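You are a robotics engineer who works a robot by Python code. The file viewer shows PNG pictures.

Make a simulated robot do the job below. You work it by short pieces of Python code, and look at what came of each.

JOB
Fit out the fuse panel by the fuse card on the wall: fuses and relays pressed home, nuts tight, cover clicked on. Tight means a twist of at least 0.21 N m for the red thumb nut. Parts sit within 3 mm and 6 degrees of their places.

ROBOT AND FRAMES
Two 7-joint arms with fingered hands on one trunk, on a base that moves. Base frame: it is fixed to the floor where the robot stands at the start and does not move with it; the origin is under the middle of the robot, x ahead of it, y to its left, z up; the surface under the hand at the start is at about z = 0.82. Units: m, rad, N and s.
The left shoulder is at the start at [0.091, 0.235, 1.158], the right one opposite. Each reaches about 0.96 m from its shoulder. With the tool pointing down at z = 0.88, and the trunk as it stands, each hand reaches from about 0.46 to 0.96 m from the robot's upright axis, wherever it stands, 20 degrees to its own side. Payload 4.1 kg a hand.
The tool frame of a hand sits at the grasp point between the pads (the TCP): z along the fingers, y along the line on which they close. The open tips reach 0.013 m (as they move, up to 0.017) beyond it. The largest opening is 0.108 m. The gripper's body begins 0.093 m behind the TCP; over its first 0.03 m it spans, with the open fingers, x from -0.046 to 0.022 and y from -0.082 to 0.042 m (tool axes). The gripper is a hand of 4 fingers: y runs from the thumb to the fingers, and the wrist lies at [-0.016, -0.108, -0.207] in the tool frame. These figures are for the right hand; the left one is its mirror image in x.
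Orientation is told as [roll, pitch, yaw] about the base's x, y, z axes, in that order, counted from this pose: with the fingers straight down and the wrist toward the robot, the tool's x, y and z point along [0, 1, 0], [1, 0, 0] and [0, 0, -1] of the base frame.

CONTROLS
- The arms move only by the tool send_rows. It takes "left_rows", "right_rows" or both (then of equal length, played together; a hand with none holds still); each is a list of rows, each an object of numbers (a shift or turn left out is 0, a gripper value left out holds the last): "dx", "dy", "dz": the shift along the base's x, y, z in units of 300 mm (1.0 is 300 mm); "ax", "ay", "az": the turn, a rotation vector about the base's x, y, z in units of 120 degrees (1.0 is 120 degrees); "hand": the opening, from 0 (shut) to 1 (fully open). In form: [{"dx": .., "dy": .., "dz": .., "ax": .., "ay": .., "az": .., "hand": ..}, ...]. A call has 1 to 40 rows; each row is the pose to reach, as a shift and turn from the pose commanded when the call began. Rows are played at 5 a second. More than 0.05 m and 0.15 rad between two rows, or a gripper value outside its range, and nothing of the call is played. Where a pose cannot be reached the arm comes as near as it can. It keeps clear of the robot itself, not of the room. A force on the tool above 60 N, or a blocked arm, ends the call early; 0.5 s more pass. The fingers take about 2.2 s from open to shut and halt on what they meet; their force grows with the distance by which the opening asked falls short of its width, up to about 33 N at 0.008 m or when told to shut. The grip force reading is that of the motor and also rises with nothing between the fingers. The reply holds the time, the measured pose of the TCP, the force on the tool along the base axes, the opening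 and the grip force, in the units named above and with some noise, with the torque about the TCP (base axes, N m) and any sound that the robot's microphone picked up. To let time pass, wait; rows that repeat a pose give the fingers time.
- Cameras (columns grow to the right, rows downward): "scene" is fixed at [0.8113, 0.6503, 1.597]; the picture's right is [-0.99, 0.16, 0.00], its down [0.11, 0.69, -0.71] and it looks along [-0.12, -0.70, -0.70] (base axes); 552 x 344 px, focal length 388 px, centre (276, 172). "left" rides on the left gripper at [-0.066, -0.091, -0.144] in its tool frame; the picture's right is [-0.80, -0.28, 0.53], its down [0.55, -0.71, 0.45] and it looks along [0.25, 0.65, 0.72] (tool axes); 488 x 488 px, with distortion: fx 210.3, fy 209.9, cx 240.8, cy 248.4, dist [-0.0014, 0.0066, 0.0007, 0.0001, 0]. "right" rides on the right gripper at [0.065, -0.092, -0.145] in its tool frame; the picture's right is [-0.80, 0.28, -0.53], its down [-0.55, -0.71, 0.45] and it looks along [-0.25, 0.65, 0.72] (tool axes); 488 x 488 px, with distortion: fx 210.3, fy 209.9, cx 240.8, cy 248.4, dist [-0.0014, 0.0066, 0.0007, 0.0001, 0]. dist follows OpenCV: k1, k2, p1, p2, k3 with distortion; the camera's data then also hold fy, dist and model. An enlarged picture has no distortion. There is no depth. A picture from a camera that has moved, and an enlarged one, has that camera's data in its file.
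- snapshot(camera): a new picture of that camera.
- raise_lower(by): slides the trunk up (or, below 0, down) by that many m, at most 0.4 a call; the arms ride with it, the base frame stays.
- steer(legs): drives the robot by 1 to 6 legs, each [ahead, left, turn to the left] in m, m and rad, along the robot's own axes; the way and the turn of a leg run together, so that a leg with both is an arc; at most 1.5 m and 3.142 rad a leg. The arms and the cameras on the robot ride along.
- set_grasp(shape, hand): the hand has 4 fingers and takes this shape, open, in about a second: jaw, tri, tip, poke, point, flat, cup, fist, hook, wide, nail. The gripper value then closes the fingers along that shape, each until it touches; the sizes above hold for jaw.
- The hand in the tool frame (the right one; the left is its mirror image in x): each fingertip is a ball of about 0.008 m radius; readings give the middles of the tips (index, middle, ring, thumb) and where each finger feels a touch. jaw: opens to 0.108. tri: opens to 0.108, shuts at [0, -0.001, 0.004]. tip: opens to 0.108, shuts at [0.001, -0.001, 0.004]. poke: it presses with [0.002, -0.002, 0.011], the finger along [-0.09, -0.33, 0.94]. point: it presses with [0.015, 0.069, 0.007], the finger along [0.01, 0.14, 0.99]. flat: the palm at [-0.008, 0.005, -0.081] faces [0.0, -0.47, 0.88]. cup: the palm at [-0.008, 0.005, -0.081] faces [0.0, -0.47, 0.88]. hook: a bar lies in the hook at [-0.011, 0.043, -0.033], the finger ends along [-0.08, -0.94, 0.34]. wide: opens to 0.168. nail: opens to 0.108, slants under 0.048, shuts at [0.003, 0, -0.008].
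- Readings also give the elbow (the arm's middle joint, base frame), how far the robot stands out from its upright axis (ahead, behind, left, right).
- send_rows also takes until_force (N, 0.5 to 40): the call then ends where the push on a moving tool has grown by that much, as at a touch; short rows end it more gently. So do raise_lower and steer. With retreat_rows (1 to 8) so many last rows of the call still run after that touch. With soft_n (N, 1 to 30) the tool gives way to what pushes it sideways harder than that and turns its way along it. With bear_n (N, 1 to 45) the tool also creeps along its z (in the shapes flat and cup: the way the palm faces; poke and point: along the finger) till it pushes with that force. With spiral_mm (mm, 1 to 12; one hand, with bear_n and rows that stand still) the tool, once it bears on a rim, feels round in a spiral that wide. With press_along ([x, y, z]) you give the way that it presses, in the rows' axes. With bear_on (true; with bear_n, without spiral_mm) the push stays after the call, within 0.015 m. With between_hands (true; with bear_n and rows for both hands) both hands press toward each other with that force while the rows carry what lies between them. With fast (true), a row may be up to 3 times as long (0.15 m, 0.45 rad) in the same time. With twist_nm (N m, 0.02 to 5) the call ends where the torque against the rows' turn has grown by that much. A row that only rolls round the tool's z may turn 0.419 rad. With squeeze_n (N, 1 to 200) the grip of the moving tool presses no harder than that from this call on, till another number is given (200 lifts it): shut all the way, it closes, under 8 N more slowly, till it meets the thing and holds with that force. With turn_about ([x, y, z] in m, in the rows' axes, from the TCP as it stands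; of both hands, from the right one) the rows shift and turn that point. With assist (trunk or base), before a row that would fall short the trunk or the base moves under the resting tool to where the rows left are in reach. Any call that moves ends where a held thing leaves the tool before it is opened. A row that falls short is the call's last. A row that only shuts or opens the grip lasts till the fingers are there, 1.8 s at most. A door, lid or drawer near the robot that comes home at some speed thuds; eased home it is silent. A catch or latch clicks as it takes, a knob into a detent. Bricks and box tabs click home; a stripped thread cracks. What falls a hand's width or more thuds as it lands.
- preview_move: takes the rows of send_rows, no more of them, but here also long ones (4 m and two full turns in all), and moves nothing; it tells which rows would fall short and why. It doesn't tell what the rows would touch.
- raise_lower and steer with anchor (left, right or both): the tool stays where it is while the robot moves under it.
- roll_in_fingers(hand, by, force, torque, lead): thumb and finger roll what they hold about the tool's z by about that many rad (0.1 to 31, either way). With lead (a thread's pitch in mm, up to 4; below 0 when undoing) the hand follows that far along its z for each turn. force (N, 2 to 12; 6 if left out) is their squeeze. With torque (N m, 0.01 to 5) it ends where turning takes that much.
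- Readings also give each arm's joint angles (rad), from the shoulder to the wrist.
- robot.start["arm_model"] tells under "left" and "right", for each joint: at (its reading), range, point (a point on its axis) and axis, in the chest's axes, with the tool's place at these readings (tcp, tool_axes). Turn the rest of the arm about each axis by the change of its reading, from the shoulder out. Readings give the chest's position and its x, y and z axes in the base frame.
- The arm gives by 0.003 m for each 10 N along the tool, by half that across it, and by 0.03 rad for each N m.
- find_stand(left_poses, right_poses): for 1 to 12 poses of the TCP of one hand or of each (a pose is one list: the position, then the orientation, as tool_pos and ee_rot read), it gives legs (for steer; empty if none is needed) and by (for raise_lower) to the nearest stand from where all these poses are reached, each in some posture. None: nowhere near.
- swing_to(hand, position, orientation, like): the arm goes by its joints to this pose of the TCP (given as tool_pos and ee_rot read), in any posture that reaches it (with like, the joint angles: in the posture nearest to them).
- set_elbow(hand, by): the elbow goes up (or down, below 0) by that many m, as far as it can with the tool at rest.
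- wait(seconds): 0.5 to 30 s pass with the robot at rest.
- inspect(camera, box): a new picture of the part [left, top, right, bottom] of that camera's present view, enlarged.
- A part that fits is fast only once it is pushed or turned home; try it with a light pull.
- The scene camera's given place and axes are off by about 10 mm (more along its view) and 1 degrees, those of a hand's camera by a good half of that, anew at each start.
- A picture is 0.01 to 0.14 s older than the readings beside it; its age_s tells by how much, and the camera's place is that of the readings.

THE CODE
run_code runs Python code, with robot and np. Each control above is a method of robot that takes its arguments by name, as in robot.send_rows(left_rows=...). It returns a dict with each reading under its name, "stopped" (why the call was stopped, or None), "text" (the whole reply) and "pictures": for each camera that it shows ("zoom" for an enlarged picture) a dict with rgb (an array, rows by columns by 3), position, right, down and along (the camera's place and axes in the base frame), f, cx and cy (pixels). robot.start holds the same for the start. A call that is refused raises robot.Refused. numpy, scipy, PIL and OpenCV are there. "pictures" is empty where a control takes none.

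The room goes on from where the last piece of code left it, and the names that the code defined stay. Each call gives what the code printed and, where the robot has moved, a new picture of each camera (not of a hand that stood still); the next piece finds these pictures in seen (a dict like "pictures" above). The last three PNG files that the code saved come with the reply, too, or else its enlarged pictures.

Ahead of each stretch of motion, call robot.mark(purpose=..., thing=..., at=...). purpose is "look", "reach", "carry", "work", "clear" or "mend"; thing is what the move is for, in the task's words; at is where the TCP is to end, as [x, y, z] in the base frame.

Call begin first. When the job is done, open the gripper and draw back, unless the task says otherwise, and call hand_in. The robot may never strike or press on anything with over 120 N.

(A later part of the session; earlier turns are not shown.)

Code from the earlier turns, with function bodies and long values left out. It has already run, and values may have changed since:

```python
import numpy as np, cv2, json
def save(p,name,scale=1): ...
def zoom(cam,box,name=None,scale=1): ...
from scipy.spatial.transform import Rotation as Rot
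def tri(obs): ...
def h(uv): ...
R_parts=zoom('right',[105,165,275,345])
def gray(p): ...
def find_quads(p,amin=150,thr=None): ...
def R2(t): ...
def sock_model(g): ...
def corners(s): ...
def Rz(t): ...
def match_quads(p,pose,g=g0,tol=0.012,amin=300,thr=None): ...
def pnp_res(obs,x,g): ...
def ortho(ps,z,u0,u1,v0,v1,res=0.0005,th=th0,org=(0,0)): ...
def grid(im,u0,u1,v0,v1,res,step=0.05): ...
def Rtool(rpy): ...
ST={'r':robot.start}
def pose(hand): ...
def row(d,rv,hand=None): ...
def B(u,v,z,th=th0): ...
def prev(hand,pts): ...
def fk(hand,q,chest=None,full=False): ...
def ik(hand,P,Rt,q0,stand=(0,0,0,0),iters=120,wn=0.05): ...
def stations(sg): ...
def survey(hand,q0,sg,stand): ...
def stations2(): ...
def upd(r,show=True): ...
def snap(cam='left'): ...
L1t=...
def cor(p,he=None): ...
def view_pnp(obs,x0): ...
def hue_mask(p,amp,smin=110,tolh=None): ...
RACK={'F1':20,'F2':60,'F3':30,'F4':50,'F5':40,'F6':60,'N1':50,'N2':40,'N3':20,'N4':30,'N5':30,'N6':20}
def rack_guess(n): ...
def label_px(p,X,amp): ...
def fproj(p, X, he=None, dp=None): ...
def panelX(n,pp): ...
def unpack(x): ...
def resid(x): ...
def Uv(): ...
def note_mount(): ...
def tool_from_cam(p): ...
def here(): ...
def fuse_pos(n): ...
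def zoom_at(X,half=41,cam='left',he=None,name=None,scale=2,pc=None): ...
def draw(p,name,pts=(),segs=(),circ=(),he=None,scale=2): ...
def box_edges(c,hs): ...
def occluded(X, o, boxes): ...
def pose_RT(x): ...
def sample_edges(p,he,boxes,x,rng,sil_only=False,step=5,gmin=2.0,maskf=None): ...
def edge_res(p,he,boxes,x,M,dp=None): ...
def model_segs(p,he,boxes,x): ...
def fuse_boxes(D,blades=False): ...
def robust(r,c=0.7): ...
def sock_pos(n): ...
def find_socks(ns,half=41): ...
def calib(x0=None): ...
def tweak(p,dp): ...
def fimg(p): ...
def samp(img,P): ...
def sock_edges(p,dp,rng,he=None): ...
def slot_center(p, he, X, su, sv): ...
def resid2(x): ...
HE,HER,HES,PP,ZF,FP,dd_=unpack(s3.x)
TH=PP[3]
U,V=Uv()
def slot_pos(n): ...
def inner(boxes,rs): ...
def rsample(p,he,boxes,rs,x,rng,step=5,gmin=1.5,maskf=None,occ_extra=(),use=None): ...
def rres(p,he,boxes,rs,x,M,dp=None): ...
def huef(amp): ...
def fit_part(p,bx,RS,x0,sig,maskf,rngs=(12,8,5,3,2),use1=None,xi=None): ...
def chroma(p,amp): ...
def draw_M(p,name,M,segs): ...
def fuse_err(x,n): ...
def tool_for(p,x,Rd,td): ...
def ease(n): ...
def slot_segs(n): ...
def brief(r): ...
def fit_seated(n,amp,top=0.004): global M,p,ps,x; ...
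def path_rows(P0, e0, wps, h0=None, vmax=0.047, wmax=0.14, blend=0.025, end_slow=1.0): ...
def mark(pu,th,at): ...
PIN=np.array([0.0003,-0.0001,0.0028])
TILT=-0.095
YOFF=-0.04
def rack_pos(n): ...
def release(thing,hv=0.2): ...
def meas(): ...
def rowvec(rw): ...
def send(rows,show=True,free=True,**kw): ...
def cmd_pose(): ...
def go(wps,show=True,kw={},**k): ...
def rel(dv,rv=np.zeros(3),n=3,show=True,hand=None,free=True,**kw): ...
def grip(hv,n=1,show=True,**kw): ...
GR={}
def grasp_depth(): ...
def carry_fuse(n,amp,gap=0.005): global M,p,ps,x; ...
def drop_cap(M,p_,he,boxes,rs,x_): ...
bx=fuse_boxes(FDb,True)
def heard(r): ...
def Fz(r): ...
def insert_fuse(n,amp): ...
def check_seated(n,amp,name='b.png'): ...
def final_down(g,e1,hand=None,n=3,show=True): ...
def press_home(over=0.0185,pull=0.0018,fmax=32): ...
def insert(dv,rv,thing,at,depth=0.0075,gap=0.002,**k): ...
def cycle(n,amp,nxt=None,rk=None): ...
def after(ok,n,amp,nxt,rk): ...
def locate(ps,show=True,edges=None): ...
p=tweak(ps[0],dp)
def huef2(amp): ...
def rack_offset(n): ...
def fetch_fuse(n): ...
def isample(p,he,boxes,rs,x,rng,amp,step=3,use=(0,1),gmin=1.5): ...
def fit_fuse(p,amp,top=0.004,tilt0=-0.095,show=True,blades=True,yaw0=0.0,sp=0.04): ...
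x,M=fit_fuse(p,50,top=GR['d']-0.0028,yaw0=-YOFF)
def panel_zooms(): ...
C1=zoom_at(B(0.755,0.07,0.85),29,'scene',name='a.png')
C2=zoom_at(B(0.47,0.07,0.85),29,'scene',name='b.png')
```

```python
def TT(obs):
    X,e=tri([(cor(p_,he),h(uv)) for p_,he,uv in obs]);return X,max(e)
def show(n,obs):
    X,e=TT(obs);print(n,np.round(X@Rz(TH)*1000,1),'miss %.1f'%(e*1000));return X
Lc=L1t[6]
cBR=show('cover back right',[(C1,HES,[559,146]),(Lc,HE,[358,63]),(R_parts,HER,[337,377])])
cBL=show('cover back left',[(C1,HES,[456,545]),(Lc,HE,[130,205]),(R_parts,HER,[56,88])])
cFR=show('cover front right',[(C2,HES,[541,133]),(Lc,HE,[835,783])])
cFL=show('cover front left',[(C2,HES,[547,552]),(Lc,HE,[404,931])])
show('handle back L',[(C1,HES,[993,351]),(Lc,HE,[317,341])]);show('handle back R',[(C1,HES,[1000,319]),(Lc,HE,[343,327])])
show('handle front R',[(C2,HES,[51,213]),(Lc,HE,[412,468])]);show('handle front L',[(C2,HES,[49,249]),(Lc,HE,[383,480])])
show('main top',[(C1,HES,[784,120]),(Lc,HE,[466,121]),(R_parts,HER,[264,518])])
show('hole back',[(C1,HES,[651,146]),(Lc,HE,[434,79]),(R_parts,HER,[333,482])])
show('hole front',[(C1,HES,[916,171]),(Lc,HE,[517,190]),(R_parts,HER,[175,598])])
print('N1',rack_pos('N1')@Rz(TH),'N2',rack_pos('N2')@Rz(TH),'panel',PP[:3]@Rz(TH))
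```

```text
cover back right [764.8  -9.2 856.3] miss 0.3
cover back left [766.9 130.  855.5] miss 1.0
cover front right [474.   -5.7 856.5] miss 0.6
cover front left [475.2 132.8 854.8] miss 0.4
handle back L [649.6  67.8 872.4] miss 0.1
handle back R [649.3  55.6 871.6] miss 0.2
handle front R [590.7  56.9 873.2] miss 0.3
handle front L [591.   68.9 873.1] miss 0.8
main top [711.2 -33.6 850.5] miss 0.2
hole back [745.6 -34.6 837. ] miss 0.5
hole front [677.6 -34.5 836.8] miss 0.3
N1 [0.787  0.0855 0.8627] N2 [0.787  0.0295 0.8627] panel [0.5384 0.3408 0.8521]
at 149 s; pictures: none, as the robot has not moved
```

```python
def fetch_fuse(n):
    tight=n in('N1','N2');dep=0.0068 if tight else 0.008;ho=0.12 if tight else 0.22;sh=0.0022*U if tight else 0*U
    e1=np.array([0,TILT,TH+YOFF]);g=rack_pos(n)+[0,0,-dep]-Rtool(e1)@PIN+0.0003*V+sh
    P,e=cmd_pose();mark('reach','%d A fuse'%RACK[n],g)
    top=np.array([P[0],P[1],0.915]);dirn=(g-P)*[1,1,0];dirn/=np.linalg.norm(dirn)
    go([(top,e,0.22),(top+0.05*dirn+[0,0,0.008],e+(e1-e)*0.12,0.22),(np.array([g[0],g[1],0.915]),e1,ho),(g+[0,0,0.022],e1,ho)],blend=0.022)
    o=rack_offset(n);Pc,Rc=tool_from_cam(snap());Pm,Rm=meas()
    dv=g+o-Pc;dv2=g-Pm;dv=0.65*dv+0.35*dv2;dv[2]=dv2[2];rv=Rot.from_matrix(Rtool(e1)@Rm.T).as_rotvec()*0.5
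    if tight:
        print(ST['r']['left_fingertips'])
        r=send([row(dv*[1,1,s],rv) for s in(0.22,0.44,0.66,0.86,1.0)],until_force=5)
        assert not r['stopped']
    else: rel(dv,rv,n=3,show=False)
    print('  at grasp err',np.round((meas()[0]-g)@Rz(TH)*1000,1))
    r=send([row(-sh*0.8,np.zeros(3),0.0)]*2,free=False) if tight else grip(0.0)
    print('  ',r.get('left_touch'));grasp_depth();GR['d']=0.5*GR['d']+0.5*dep
    tc=r.get('left_touch');assert tc and tc[0] and tc[1] and tc[3] and r['left_grip_force']>25,'not held by three tips'
release('60 A fuse in INVERTER');fetch_fuse('N1')
pz=zoom_at(rack_pos('N1'),29,'scene',name='b.png')
carry_fuse('BLOWER',50)
```

```text
t 156.1 stop: None | pos [ 0.7831 -0.1293  0.8824] rot [ 0.    -0.097 -0.311] F [-0.3, 0.5, 0.3] M [0.02, 0.0, 0.02] w 0.013 g 0.2
  rows 18 err mm [0.75 0.49 1.62] rot [-0.0003 -0.0012  0.0012]
  seen offset [ 0.8  0.1 -0.2] 85
[[-0.0087, 0.0151, 0.0047], [0.0099, 0.0136, 0.0042], [0.027, -0.0076, -0.0596], [0.0, -0.015, 0.003]]
t 157.6 stop: None | pos [ 0.7821 -0.1298  0.8582] rot [ 0.    -0.095 -0.311] F [1.8, 0.2, 1.2] M [0.02, 0.05, 0.03] w 0.0138 g 0.1
  at grasp err [-0.9 -0.6 -0.9]
t 159.0 stop: None | pos [ 0.7801 -0.1285  0.8571] rot [ 0.    -0.097 -0.311] F [1.3, -0.7, 0.1] M [0.0, 0.01, -0.02] w 0.002 g 22.9
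   [[-0.01, 0.0024, 0.0045], [0.0096, 0.0024, 0.0052], None, [-0.0004, -0.0044, 0.0044]]
  pinch below top mm 8.3
Traceback (most recent call last):
  File "code51", line 19, in <module>
    release('60 A fuse in INVERTER');fetch_fuse('N1')
                                     ~~~~~~~~~~^^^^^^
  File "code51", line 18, in fetch_fuse
    tc=r.get('left_touch');assert tc and tc[0] and tc[1] and tc[3] and r['left_grip_force']>25,'not held by three tips'
                                  ^^^^^^^^^^^^^^^^^^^^^^^^^^^^^^^^^^^^^^^^^^^^^^^^^^^^^^^^^^^^
AssertionError: not held by three tips
at 159 s; pictures: scene, left, 572_zoom.png
```

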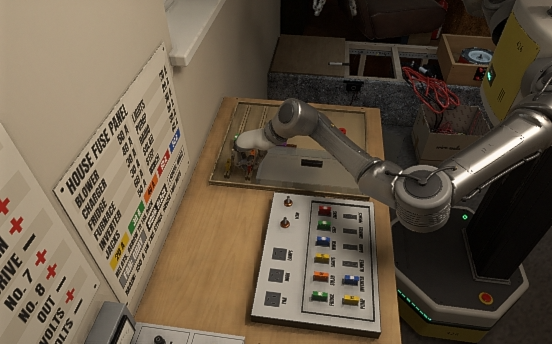

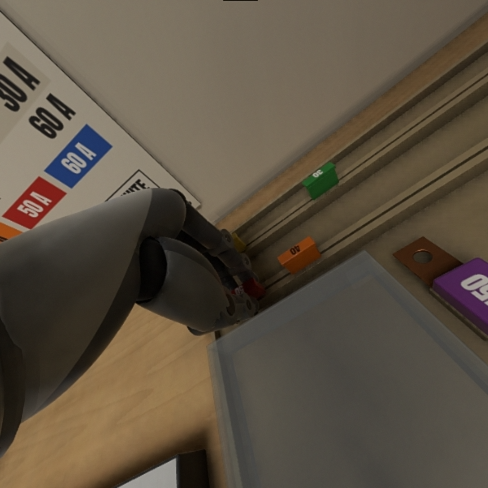

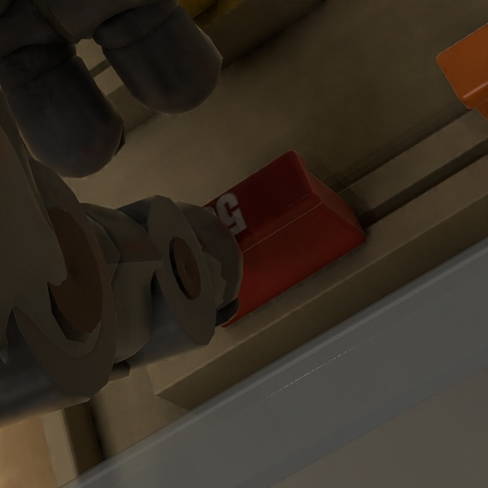

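```python
C2b=zoom_at(B(0.47,0.07,0.85),29,'scene')
print('cover shift px',cv2.phaseCorrelate(gray(C2)[30:330,150:290].astype(np.float32),gray(C2b)[30:330,150:290].astype(np.float32)))
pz=zoom_at(rack_pos('N1')+[0,0,-0.008],41,name='b.png')
carry_fuse('BLOWER',50)
C2b=zoom_at(B(0.47,0.07,0.85),29,'scene',name='c.png')
```

```text
cover shift px ((0.05546393288837237, 0.002216165174843354), 0.40165320656917713)
t 163.8 stop: None | pos [0.5842 0.215  0.8866] rot [-0.005 -0.098 -1.885] F [0.5, -0.4, -0.3] M [0.04, 0.0, 0.03] w 0.0015 g 33.2
  rows 18 err mm [-0.8   0.31 -1.14] rot [-0.0009  0.0047 -0.002 ]
  locate: n [65, 50, 85, 90, 89] med res 0.12 dp [-0.21  0.19  1.14 -1.24  0.16  1.38]
  fuse: n 151 score 75 blade pts 28 med 0.62 pinch in part mm [-1.44 -0.38 -8.64] rel rot [0.028 0.069 0.131]
  tip vs slot (u,v,z) mm [-0.46 -0.97  5.52] rot (u,v,z) [-0.032 -0.065  0.091]
at 164 s; pictures: scene, left, b.png, a.png, c.png
```

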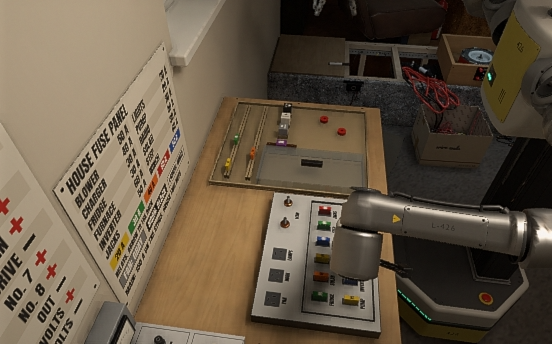

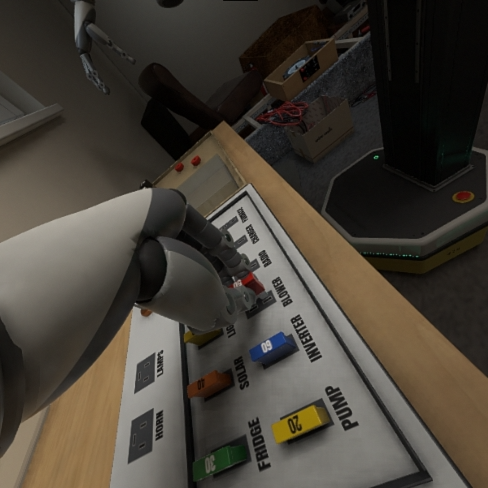

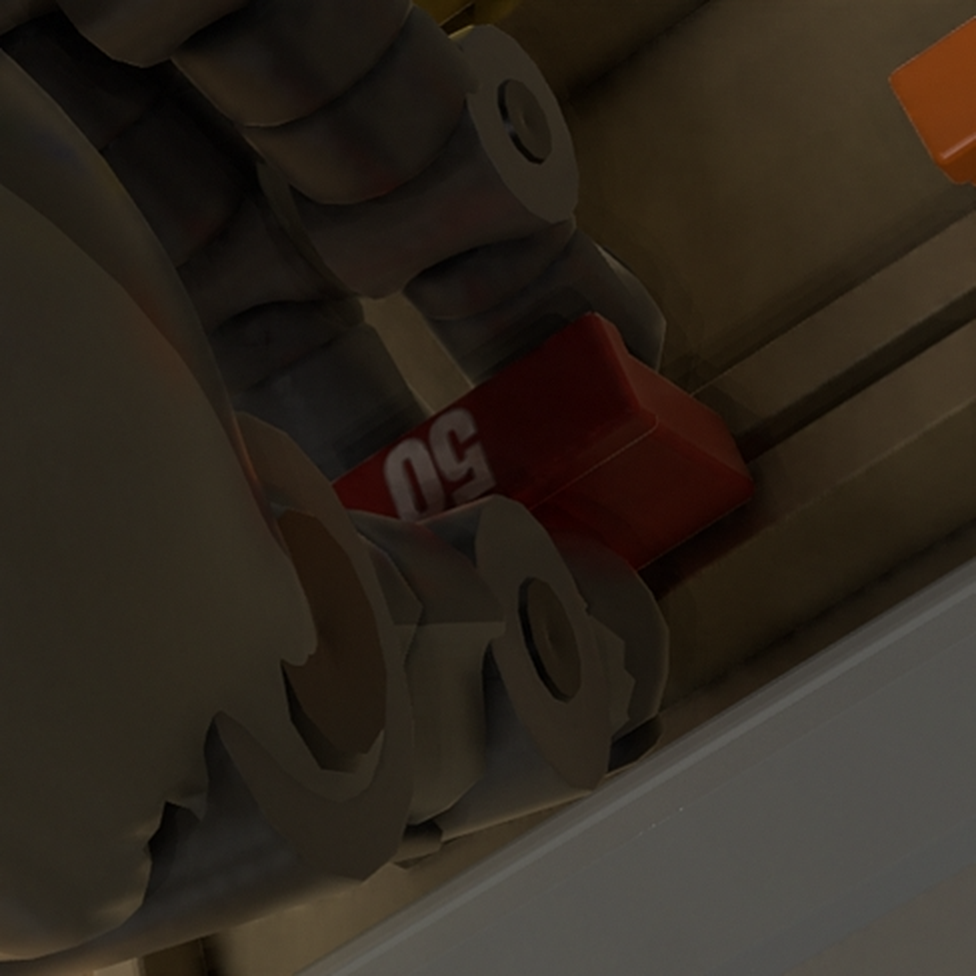

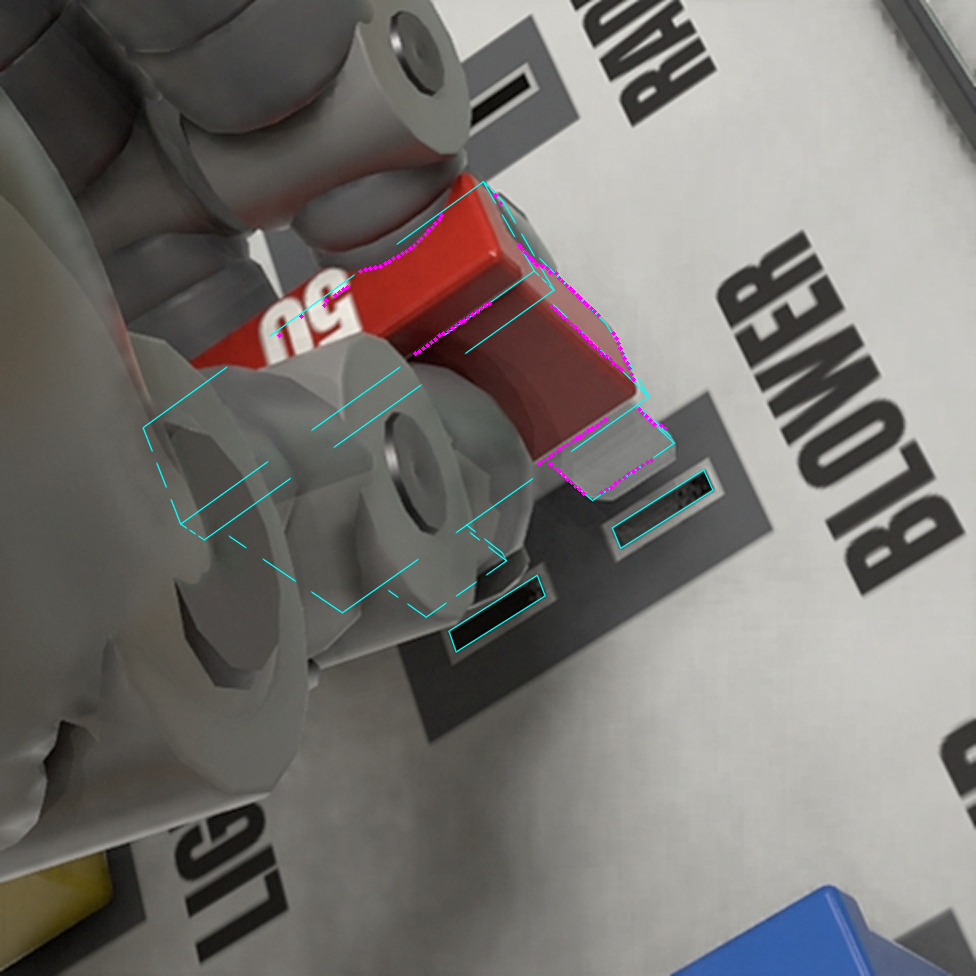

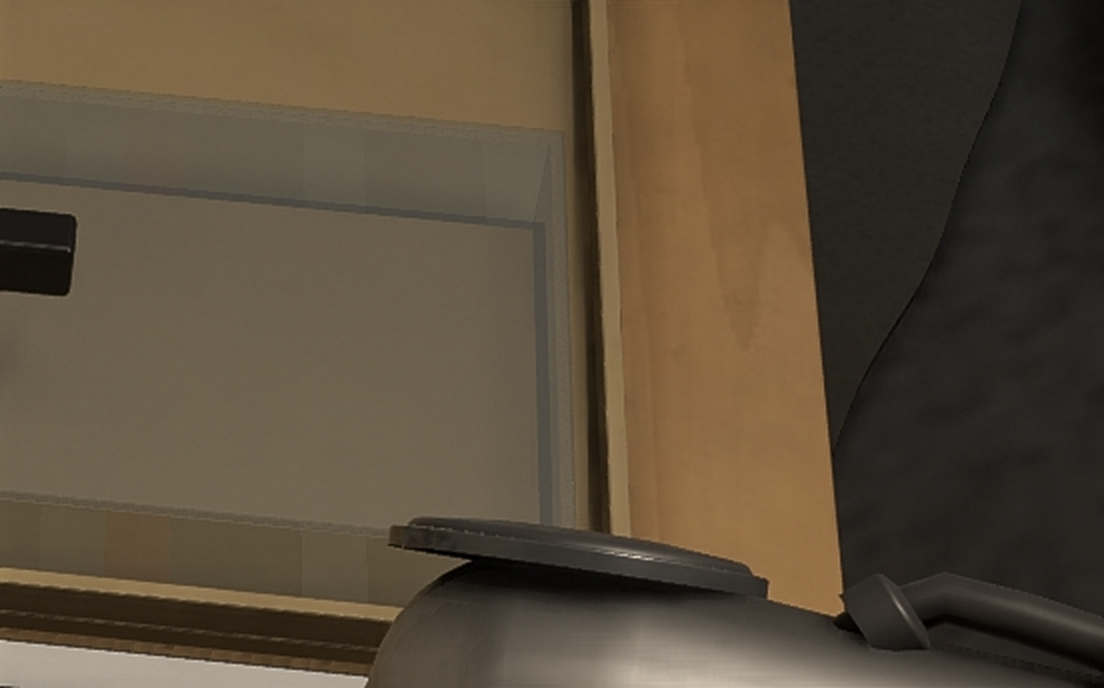

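```python
print(ST['r']['left_fingertips'],ST['r']['left_touch'])
cands=[]
for top in(0.005,0.0065,0.008,0.0095):
    x,M=fit_fuse(p,50,top=top,yaw0=-YOFF);fuse_err(x,'BLOWER');cands.append((GR['sc'],x,M))
_,x,M=max(cands,key=lambda a:a[0])
draw_M(p,'a.png',M,model_segs(p,HE,bx,x)+slot_segs('BLOWER'))
```

```text
[[-0.0101, 0.008, 0.0044], [0.0106, 0.0067, 0.0035], [0.027, -0.0039, -0.0709], [-0.0019, -0.006, 0.0022]] [[-0.0093, 0.0056, 0.0044], [0.0086, 0.0051, 0.0035], None, [-0.0013, -0.0016, 0.0027]]
  fuse: n 168 score 98 blade pts 38 med 0.38 pinch in part mm [ -1.47  -0.54 -10.19] rel rot [-0.074  0.033  0.125]
  tip vs slot (u,v,z) mm [-1.54  1.38  7.06] rot (u,v,z) [ 0.07  -0.031  0.085]
  fuse: n 171 score 105 blade pts 39 med 0.39 pinch in part mm [ -1.56  -0.28 -10.56] rel rot [-0.073  0.033  0.12 ]
  tip vs slot (u,v,z) mm [-1.66  1.59  7.45] rot (u,v,z) [ 0.07  -0.031  0.08 ]
  fuse: n 185 score 120 blade pts 39 med 0.44 pinch in part mm [ -1.73  -0.12 -11.4 ] rel rot [-0.078  0.033  0.085]
  tip vs slot (u,v,z) mm [-1.84  1.84  8.3 ] rot (u,v,z) [ 0.075 -0.031  0.045]
  fuse: n 185 score 118 blade pts 39 med 0.32 pinch in part mm [ -1.81   0.12 -11.65] rel rot [-0.071  0.033  0.074]
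  tip vs slot (u,v,z) mm [-1.92  1.92  8.55] rot (u,v,z) [ 0.068 -0.031  0.034]
at 164 s; pictures: a.png
```

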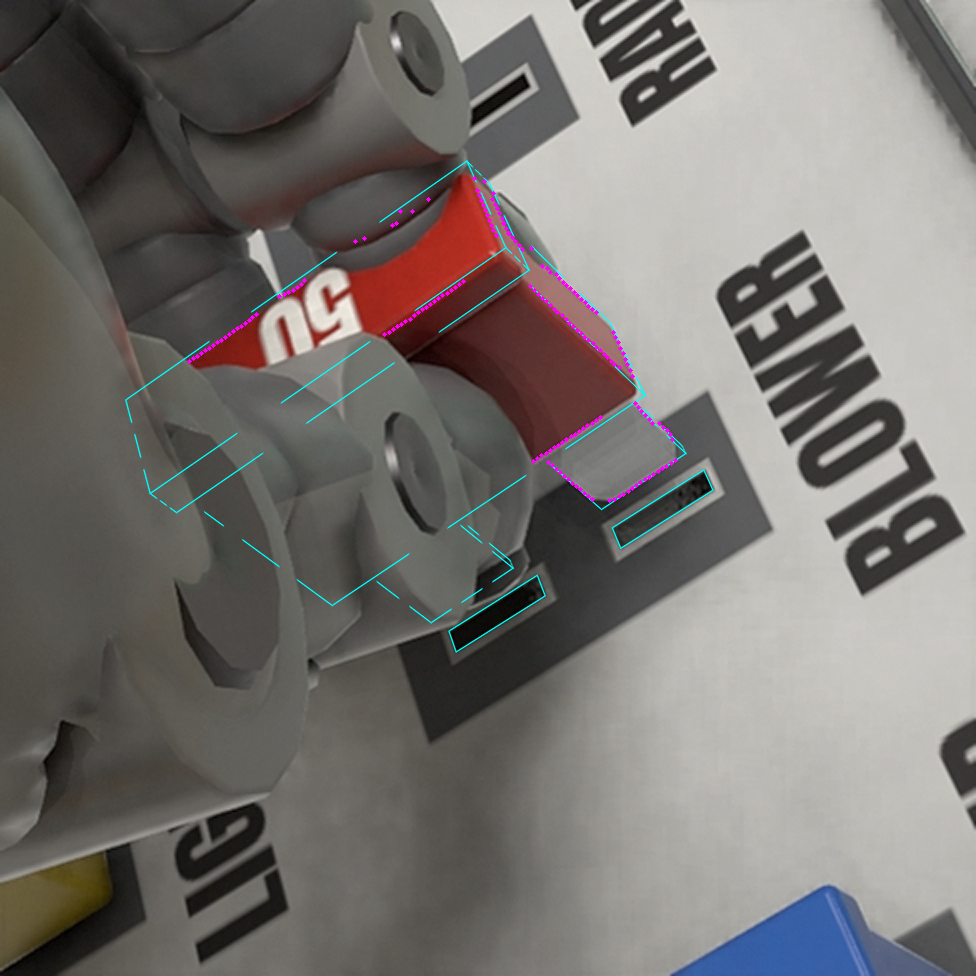

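```python
PIN0=PIN.copy();_fit_fuse=fit_fuse
def pin_now():
    r=ST['r'];tc=r['left_touch'];ft=r['left_fingertips']
    a=((tc[0][1]+tc[1][1])/2+tc[3][1])/2;b=((ft[0][1]+ft[1][1])/2+ft[3][1])/2+0.0004
    return np.array([0.0003,0.6*a+0.4*b,0.0028])
def fit_fuse(p,amp,**k):
    global PIN
    PIN=pin_now();print('  pinch y mm %.2f'%(PIN[1]*1000))
    try:
        c=[]
        for t0 in(-0.095,-0.15):
            x,M=_fit_fuse(p,amp,tilt0=t0,**k);c.append((GR['sc'],x,M))
        GR['sc'],x,M=max(c,key=lambda a:a[0]);return x,M
    finally:PIN=PIN0
x,M=fit_fuse(p,50,top=0.0083-0.0028,yaw0=-YOFF);fuse_err(x,'BLOWER')
draw_M(p,'a.png',M,model_segs(p,HE,bx,x)+slot_segs('BLOWER'))
```

```text
pinch y mm 1.56
  fuse: n 184 score 118 blade pts 38 med 0.42 pinch in part mm [-1.16 -0.15 -9.37] rel rot [-0.089  0.033  0.078]
  fuse: n 185 score 119 blade pts 38 med 0.39 pinch in part mm [-1.15 -0.17 -9.35] rel rot [-0.035  0.031  0.079]
  tip vs slot (u,v,z) mm [-1.26  0.62  6.46] rot (u,v,z) [ 0.086 -0.032  0.038]
at 164 s; pictures: a.png
```

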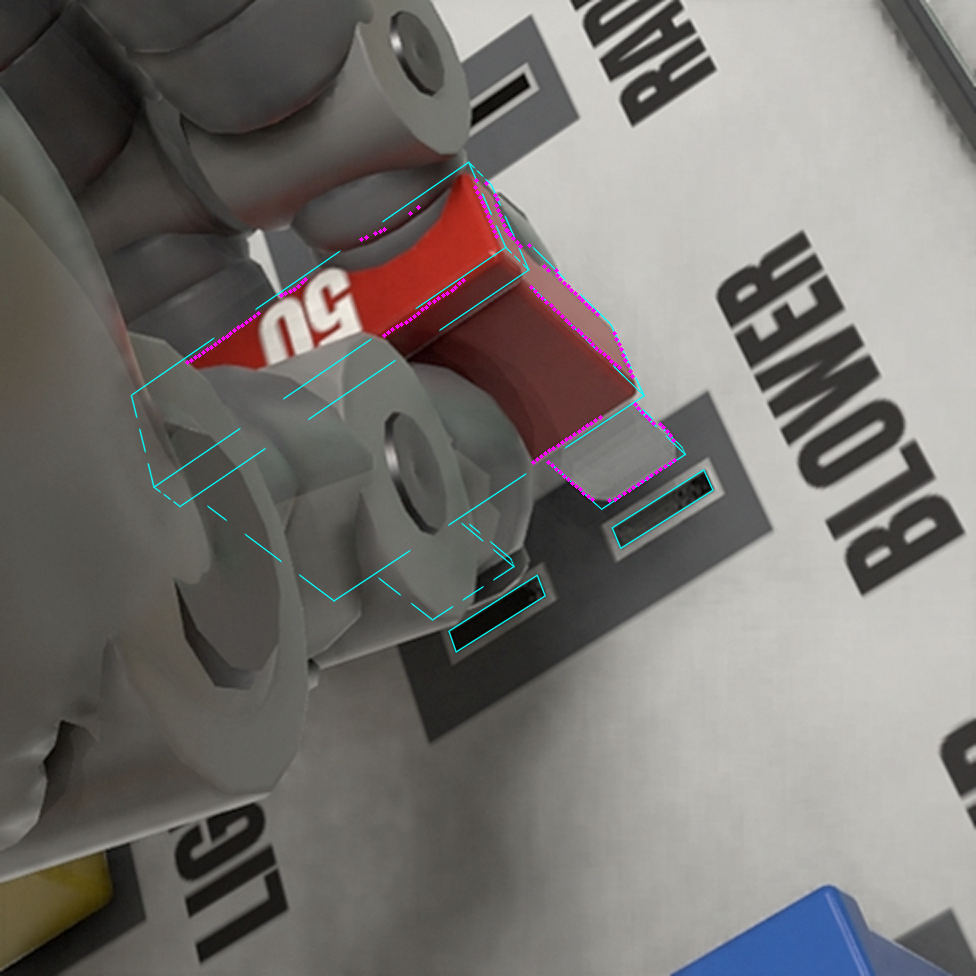

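```python
cycle('BLOWER',50,'RADIO','F1')
```

```text
t 165.3 stop: None | pos [0.5876 0.2159 0.8745] rot [-0.028 -0.187 -1.917] F [-1.2, 0.5, 3.0] M [-0.02, 0.03, 0.02] w 0.002 g 33.2
   depth mm 5.3
t 166.6 stop: None | pos [0.5877 0.2175 0.8638] rot [-0.021 -0.187 -1.918] F [-0.7, 4.3, 24.3] M [-0.1, 0.03, -0.01] w 0.003 g 33.3
   ['heard: snap']
t 167.7 stop: None | pos [0.5864 0.2152 0.8665] rot [-0.028 -0.189 -1.916] F [-1.7, 0.1, -7.9] M [-0.03, -0.03, 0.04] w 0.0023 g 32.4
   pull [-1.7, 0.1, -7.9] rose mm 2.9 []
  seated offset mm [-0.18  0.03  0.14] 94
t 174.8 stop: None | pos [ 0.8379 -0.1449  0.8797] rot [ 0.002 -0.092 -0.316] F [0.0, -0.1, -0.4] M [-0.01, 0.0, 0.02] w 0.024 g 0.2
  rows 18 err mm [-0.02  0.82  0.4 ] rot [ 0.0024  0.0017 -0.0038]
  seen offset [ 0.9  0.2 -0.3] 117
  at grasp err [-0.6 -0.3 -0.7]
t 177.1 stop: None | pos [ 0.839  -0.1461  0.8591] rot [ 0.002 -0.092 -0.316] F [2.7, -1.4, 0.9] M [-0.02, -0.01, 0.04] w 0.0014 g 33.2
   [[-0.0096, 0.0018, 0.0054], [0.0092, 0.0018, 0.0038], None, [0.0006, -0.0066, 0.0014]]
  pinch below top mm 6.5
t 181.9 stop: None | pos [0.5723 0.1693 0.8885] rot [ 0.001 -0.095 -1.883] F [-0.1, -0.1, -1.2] M [0.01, -0.01, -0.02] w 0.0 g 33.5
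  rows 18 err mm [-0.21 -0.39  1.18] rot [ 0.0004 -0.0015  0.0003]
  locate: n [57, 22, 40, 89, 96] med res 0.07 dp [-0.92  0.39  0.22 -1.29  0.45  0.78]
  pinch y mm -1.19
  fuse: n 192 score 122 blade pts 31 med 0.40 pinch in part mm [-0.22  0.11 -7.05] rel rot [0.015 0.057 0.   ]
  fuse: n 192 score 122 blade pts 31 med 0.39 pinch in part mm [-0.22  0.1  -7.03] rel rot [0.069 0.057 0.002]
  tip vs slot (u,v,z) mm [0.13 0.79 6.32] rot (u,v,z) [-0.016 -0.058 -0.039]
[[-0.0106, 0.0069, 0.0044], [0.0089, 0.0075, 0.0037], [0.0265, -0.0048, -0.0716], [-0.002, -0.0102, 0.0021]]
at 182 s; pictures: scene, left, b.png, a.png
```

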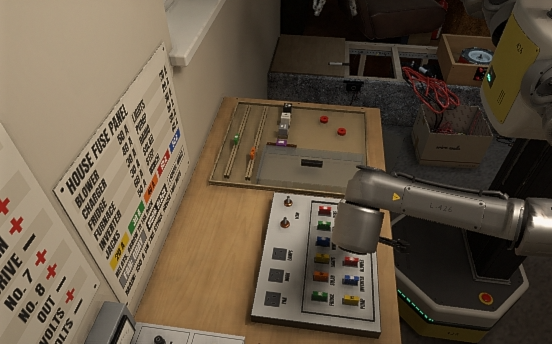

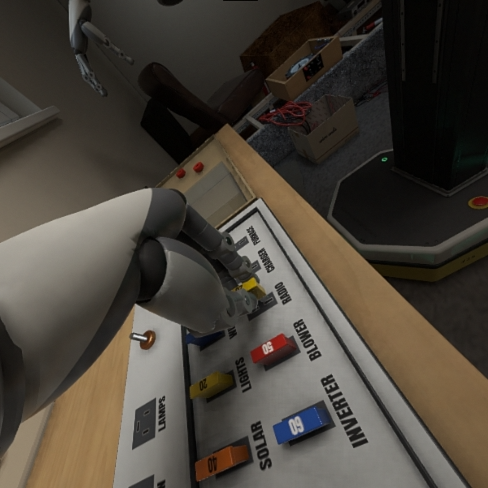

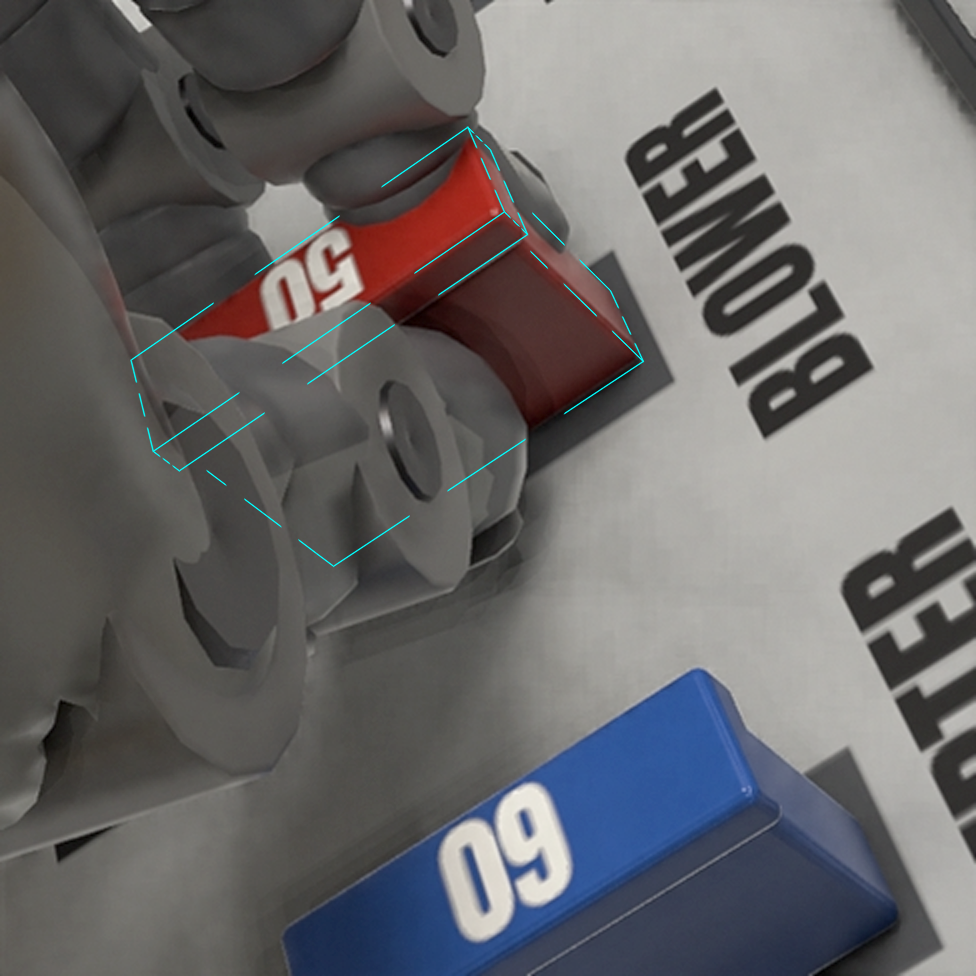

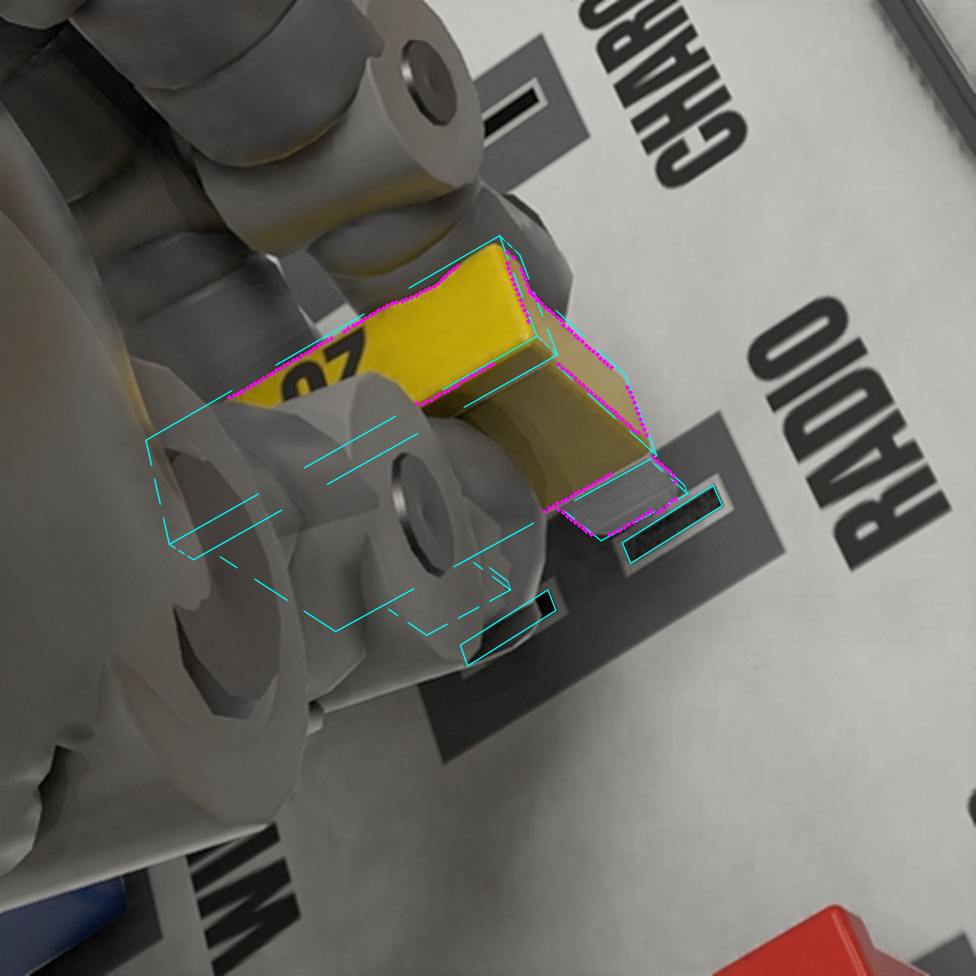

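```python
def fetch_fuse(n):
    tight=n in('N1','N2');dep=0.0065 if tight else 0.008;ho=0.15 if tight else 0.22;sh=0.002*U if tight else 0*U
    e1=np.array([0,TILT,TH+YOFF]);g=rack_pos(n)+[0,0,-dep]-Rtool(e1)@PIN+0.0003*V+sh
    P,e=cmd_pose();mark('reach','%d A fuse'%RACK[n],g)
    top=np.array([P[0],P[1],0.915]);dirn=(g-P)*[1,1,0];dirn/=np.linalg.norm(dirn)
    go([(top,e,0.22),(top+0.05*dirn+[0,0,0.008],e+(e1-e)*0.12,0.22),(np.array([g[0],g[1],0.915]),e1,ho),(g+[0,0,0.022],e1,ho)],blend=0.022)
    o=rack_offset(n);Pc,Rc=tool_from_cam(snap());Pm,Rm=meas()
    dv=g+o-Pc;dv2=g-Pm;dv=0.65*dv+0.35*dv2;dv[2]=dv2[2];rv=Rot.from_matrix(Rtool(e1)@Rm.T).as_rotvec()*0.5
    if tight:
        r=send([row(dv*[1,1,s],rv) for s in(0.22,0.44,0.66,0.86,1.0)],until_force=5)
        assert not r['stopped']
    else: rel(dv,rv,n=3,show=False)
    print('  at grasp err',np.round((meas()[0]-g)@Rz(TH)*1000,1))
    r=send([row(-sh*0.9,np.zeros(3),0.0)]*3,free=False) if tight else grip(0.0)
    print('  ',r.get('left_touch'));grasp_depth();GR['d']=0.5*GR['d']+0.5*dep
    tc=r.get('left_touch');assert tc and tc[0] and tc[1] and tc[3] and r['left_grip_force']>15,'not held by three tips'
cycle('RADIO',20,'CHARGER','N2')
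```

```text
t 183.4 stop: None | pos [0.5732 0.1677 0.8751] rot [-0.056 -0.087 -1.837] F [-0.7, -0.5, 4.5] M [-0.02, -0.02, -0.01] w 0.0 g 32.7
   depth mm 7.0
t 184.8 stop: None | pos [0.573  0.1685 0.8687] rot [-0.051 -0.083 -1.836] F [-2.5, 1.5, 28.2] M [0.05, 0.03, 0.03] w 0.0 g 32.4
   ['heard: snap']
t 185.8 stop: None | pos [0.5734 0.1686 0.8701] rot [-0.059 -0.087 -1.836] F [0.1, -2.3, -9.4] M [-0.06, -0.03, 0.03] w 0.0 g 32.9
   pull [0.1, -2.3, -9.4] rose mm 2.2 []
  seated offset mm [ 0.1   0.13 -0.07] 111
t 192.7 stop: None | pos [ 0.7675 -0.1837  0.881 ] rot [ 0.    -0.097 -0.312] F [-0.7, -0.1, 0.6] M [-0.01, 0.01, 0.02] w 0.0171 g 0.0
  rows 17 err mm [0.33 0.02 0.  ] rot [-0.0011 -0.0024  0.0003]
  seen offset [ 1.2 -0.2 -0.2] 119
t 194.1 stop: None | pos [ 0.7685 -0.1845  0.8578] rot [ 0.    -0.097 -0.312] F [0.0, -0.5, -0.7] M [-0.04, 0.01, -0.01] w 0.0171 g 0.1
  at grasp err [ 0.7 -0.4 -1.2]
t 195.2 stop: None | pos [ 0.766  -0.1838  0.859 ] rot [ 0.    -0.097 -0.312] F [0.6, 0.1, 0.0] M [0.02, -0.01, -0.01] w 0.0032 g 33.1
   [[-0.0089, 0.0047, 0.0043], [0.009, 0.0032, 0.0026], None, [-0.0009, -0.0042, 0.0028]]
  pinch below top mm 6.8
t 199.8 stop: None | pos [0.561  0.1243 0.8877] rot [ 0.001 -0.095 -1.883] F [0.4, 0.5, -0.3] M [0.0, -0.01, 0.03] w 0.001 g 33.5
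  rows 17 err mm [ 1.25 -0.95 -0.48] rot [-0.0011  0.      0.0001]
  locate: n [68, 0, 18, 45, 86] med res 0.11 dp [-1.05  1.05  1.19  0.29 -1.2   0.75]
  pinch y mm 0.53
  fuse: n 201 score 132 blade pts 34 med 0.39 pinch in part mm [-0.39  0.04 -6.9 ] rel rot [-0.031  0.043  0.028]
  fuse: n 201 score 132 blade pts 34 med 0.37 pinch in part mm [-0.38  0.03 -6.89] rel rot [0.024 0.042 0.029]
  tip vs slot (u,v,z) mm [1.08 0.36 5.83] rot (u,v,z) [ 0.029 -0.044 -0.011]
[[-0.0103, 0.0095, 0.003], [0.0102, 0.0062, 0.0024], [0.0271, -0.0046, -0.0709], [-0.0013, -0.0077, 0.0015]]
at 200 s; pictures: scene, left, b.png, a.png
```

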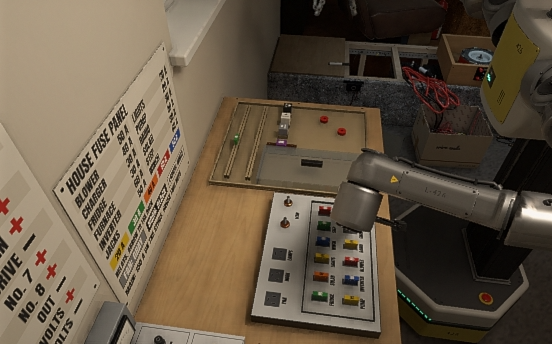

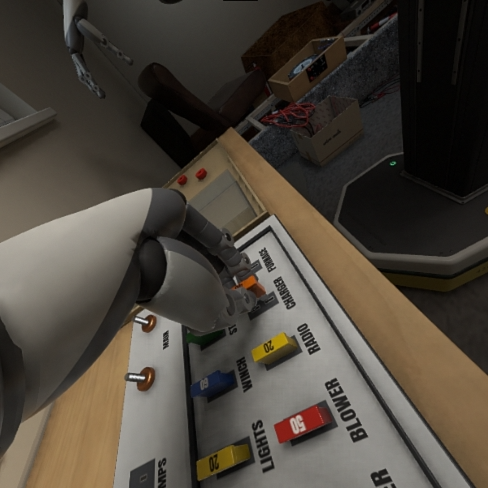

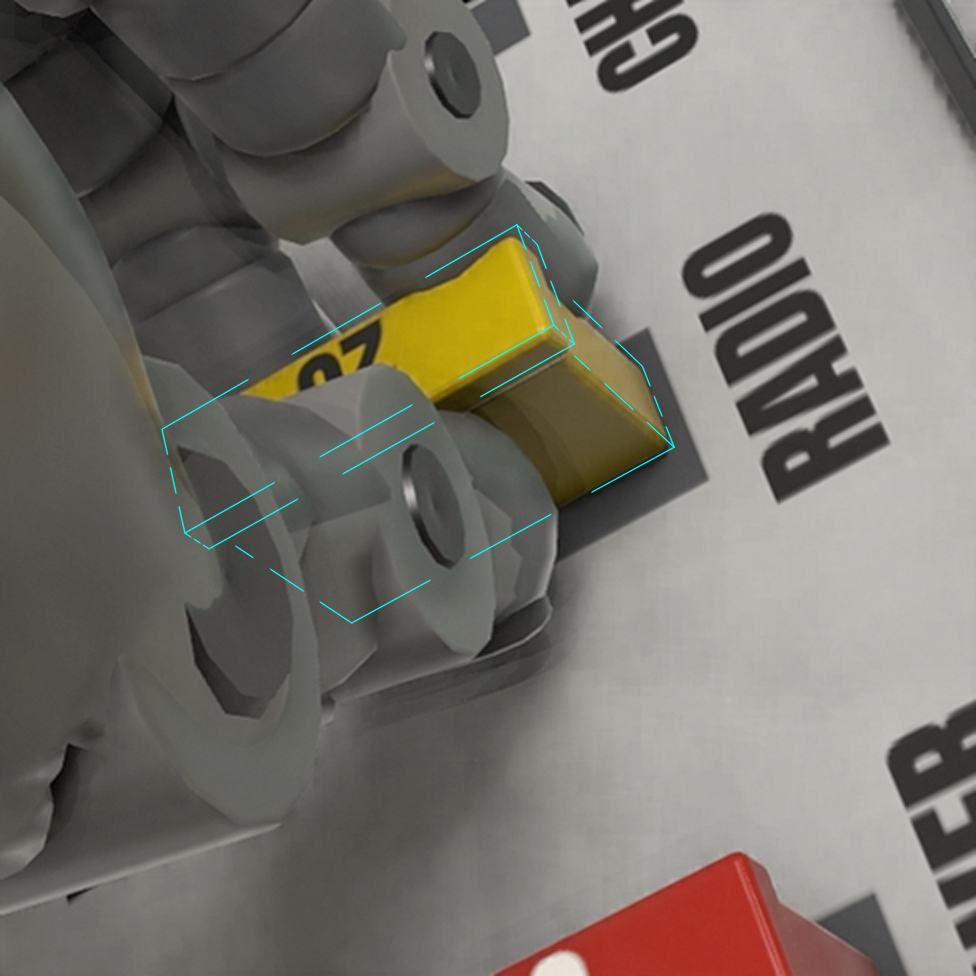

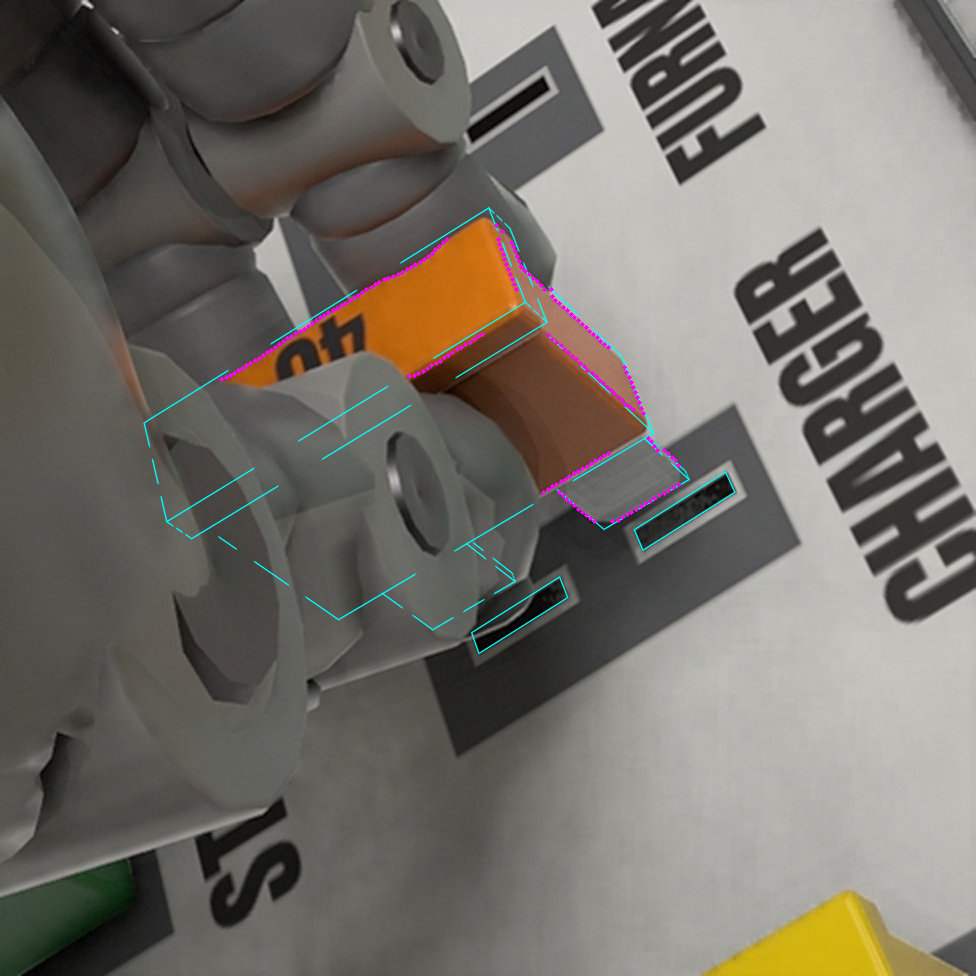

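```python
def press_home(over=0.0185,pull=0.003,fmax=32,k=2100):
    r=send([row([0,0,-over*s],np.zeros(3)) for s in(0.25,0.5,0.75,1.0)],free=False,until_force=fmax);print('  ',heard(r))
    if not heard(r):print('NO SNAP');return False
    F=r['left_ft_force'][2];z0=meas()[0][2]
    r=rel([0,0,(F/k if not r['stopped'] else 0)+pull],n=3,free=False);print('   pull',r['left_ft_force'],'rose mm %.1f'%((meas()[0][2]-z0)*1000),heard(r))
    return True
cycle('CHARGER',40,'FURNACE','F3')
```

```text
t 201.3 stop: None | pos [0.5597 0.124  0.8754] rot [-0.042 -0.127 -1.865] F [2.6, -0.7, 4.1] M [0.02, -0.06, 0.01] w 0.001 g 32.7
   depth mm 5.9
t 202.6 stop: None | pos [0.5612 0.1238 0.8683] rot [-0.036 -0.124 -1.866] F [1.1, 2.8, 26.2] M [0.0, 0.08, -0.03] w 0.0024 g 32.5
   ['heard: snap']
t 203.7 stop: None | pos [0.56   0.1257 0.8691] rot [-0.043 -0.125 -1.867] F [3.8, -1.2, -5.7] M [0.01, -0.01, -0.01] w 0.0016 g 33.1
   pull [3.8, -1.2, -5.7] rose mm 1.0 []
  seated offset mm [-0.24 -0.04 -0.37] 117
t 210.6 stop: None | pos [ 0.8095 -0.2518  0.8785] rot [ 0.003 -0.092 -0.31 ] F [-0.9, 0.8, 0.5] M [0.01, -0.02, -0.02] w 0.0225 g 0.2
  rows 17 err mm [ 0.75  1.26 -0.4 ] rot [0.0027 0.0008 0.0041]
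  seen offset [ 0.5  0.7 -0.2] 76
  at grasp err [-0.6  0.3 -0.5]
t 212.8 stop: None | pos [ 0.8084 -0.2528  0.8573] rot [ 0.003 -0.094 -0.308] F [2.0, -0.5, 1.0] M [-0.05, -0.02, 0.02] w 0.0025 g 33.1
   [[-0.01, 0.0034, 0.005], [0.0098, 0.0018, 0.0043], None, [-0.0005, -0.0046, 0.0019]]
  pinch below top mm 8.0
t 217.7 stop: None | pos [0.5469 0.0817 0.8867] rot [-0.004 -0.1   -1.877] F [-0.3, -0.4, -1.0] M [-0.01, 0.01, 0.03] w 0.0001 g 33.3
  rows 18 err mm [-1.05 -0.03  0.49] rot [-0.003   0.0049  0.0049]
  locate: n [41, 0, 40, 23, 87] med res 0.12 dp [-0.62  1.11  0.69 -1.2   2.54  0.81]
  pinch y mm -1.90
  fuse: n 173 score 111 blade pts 33 med 0.37 pinch in part mm [-0.25  0.29 -7.15] rel rot [-0.004  0.063 -0.002]
  fuse: n 170 score 110 blade pts 29 med 0.44 pinch in part mm [-0.23  0.23 -7.18] rel rot [0.072 0.068 0.004]
  tip vs slot (u,v,z) mm [-0.9   2.65  5.66] rot (u,v,z) [-0.003 -0.057 -0.037]
[[-0.0103, 0.0061, 0.0053], [0.0112, 0.007, 0.0039], [0.0276, -0.0041, -0.0712], [-0.0008, -0.0101, 0.0035]]
at 218 s; pictures: scene, left, b.png, a.png
```

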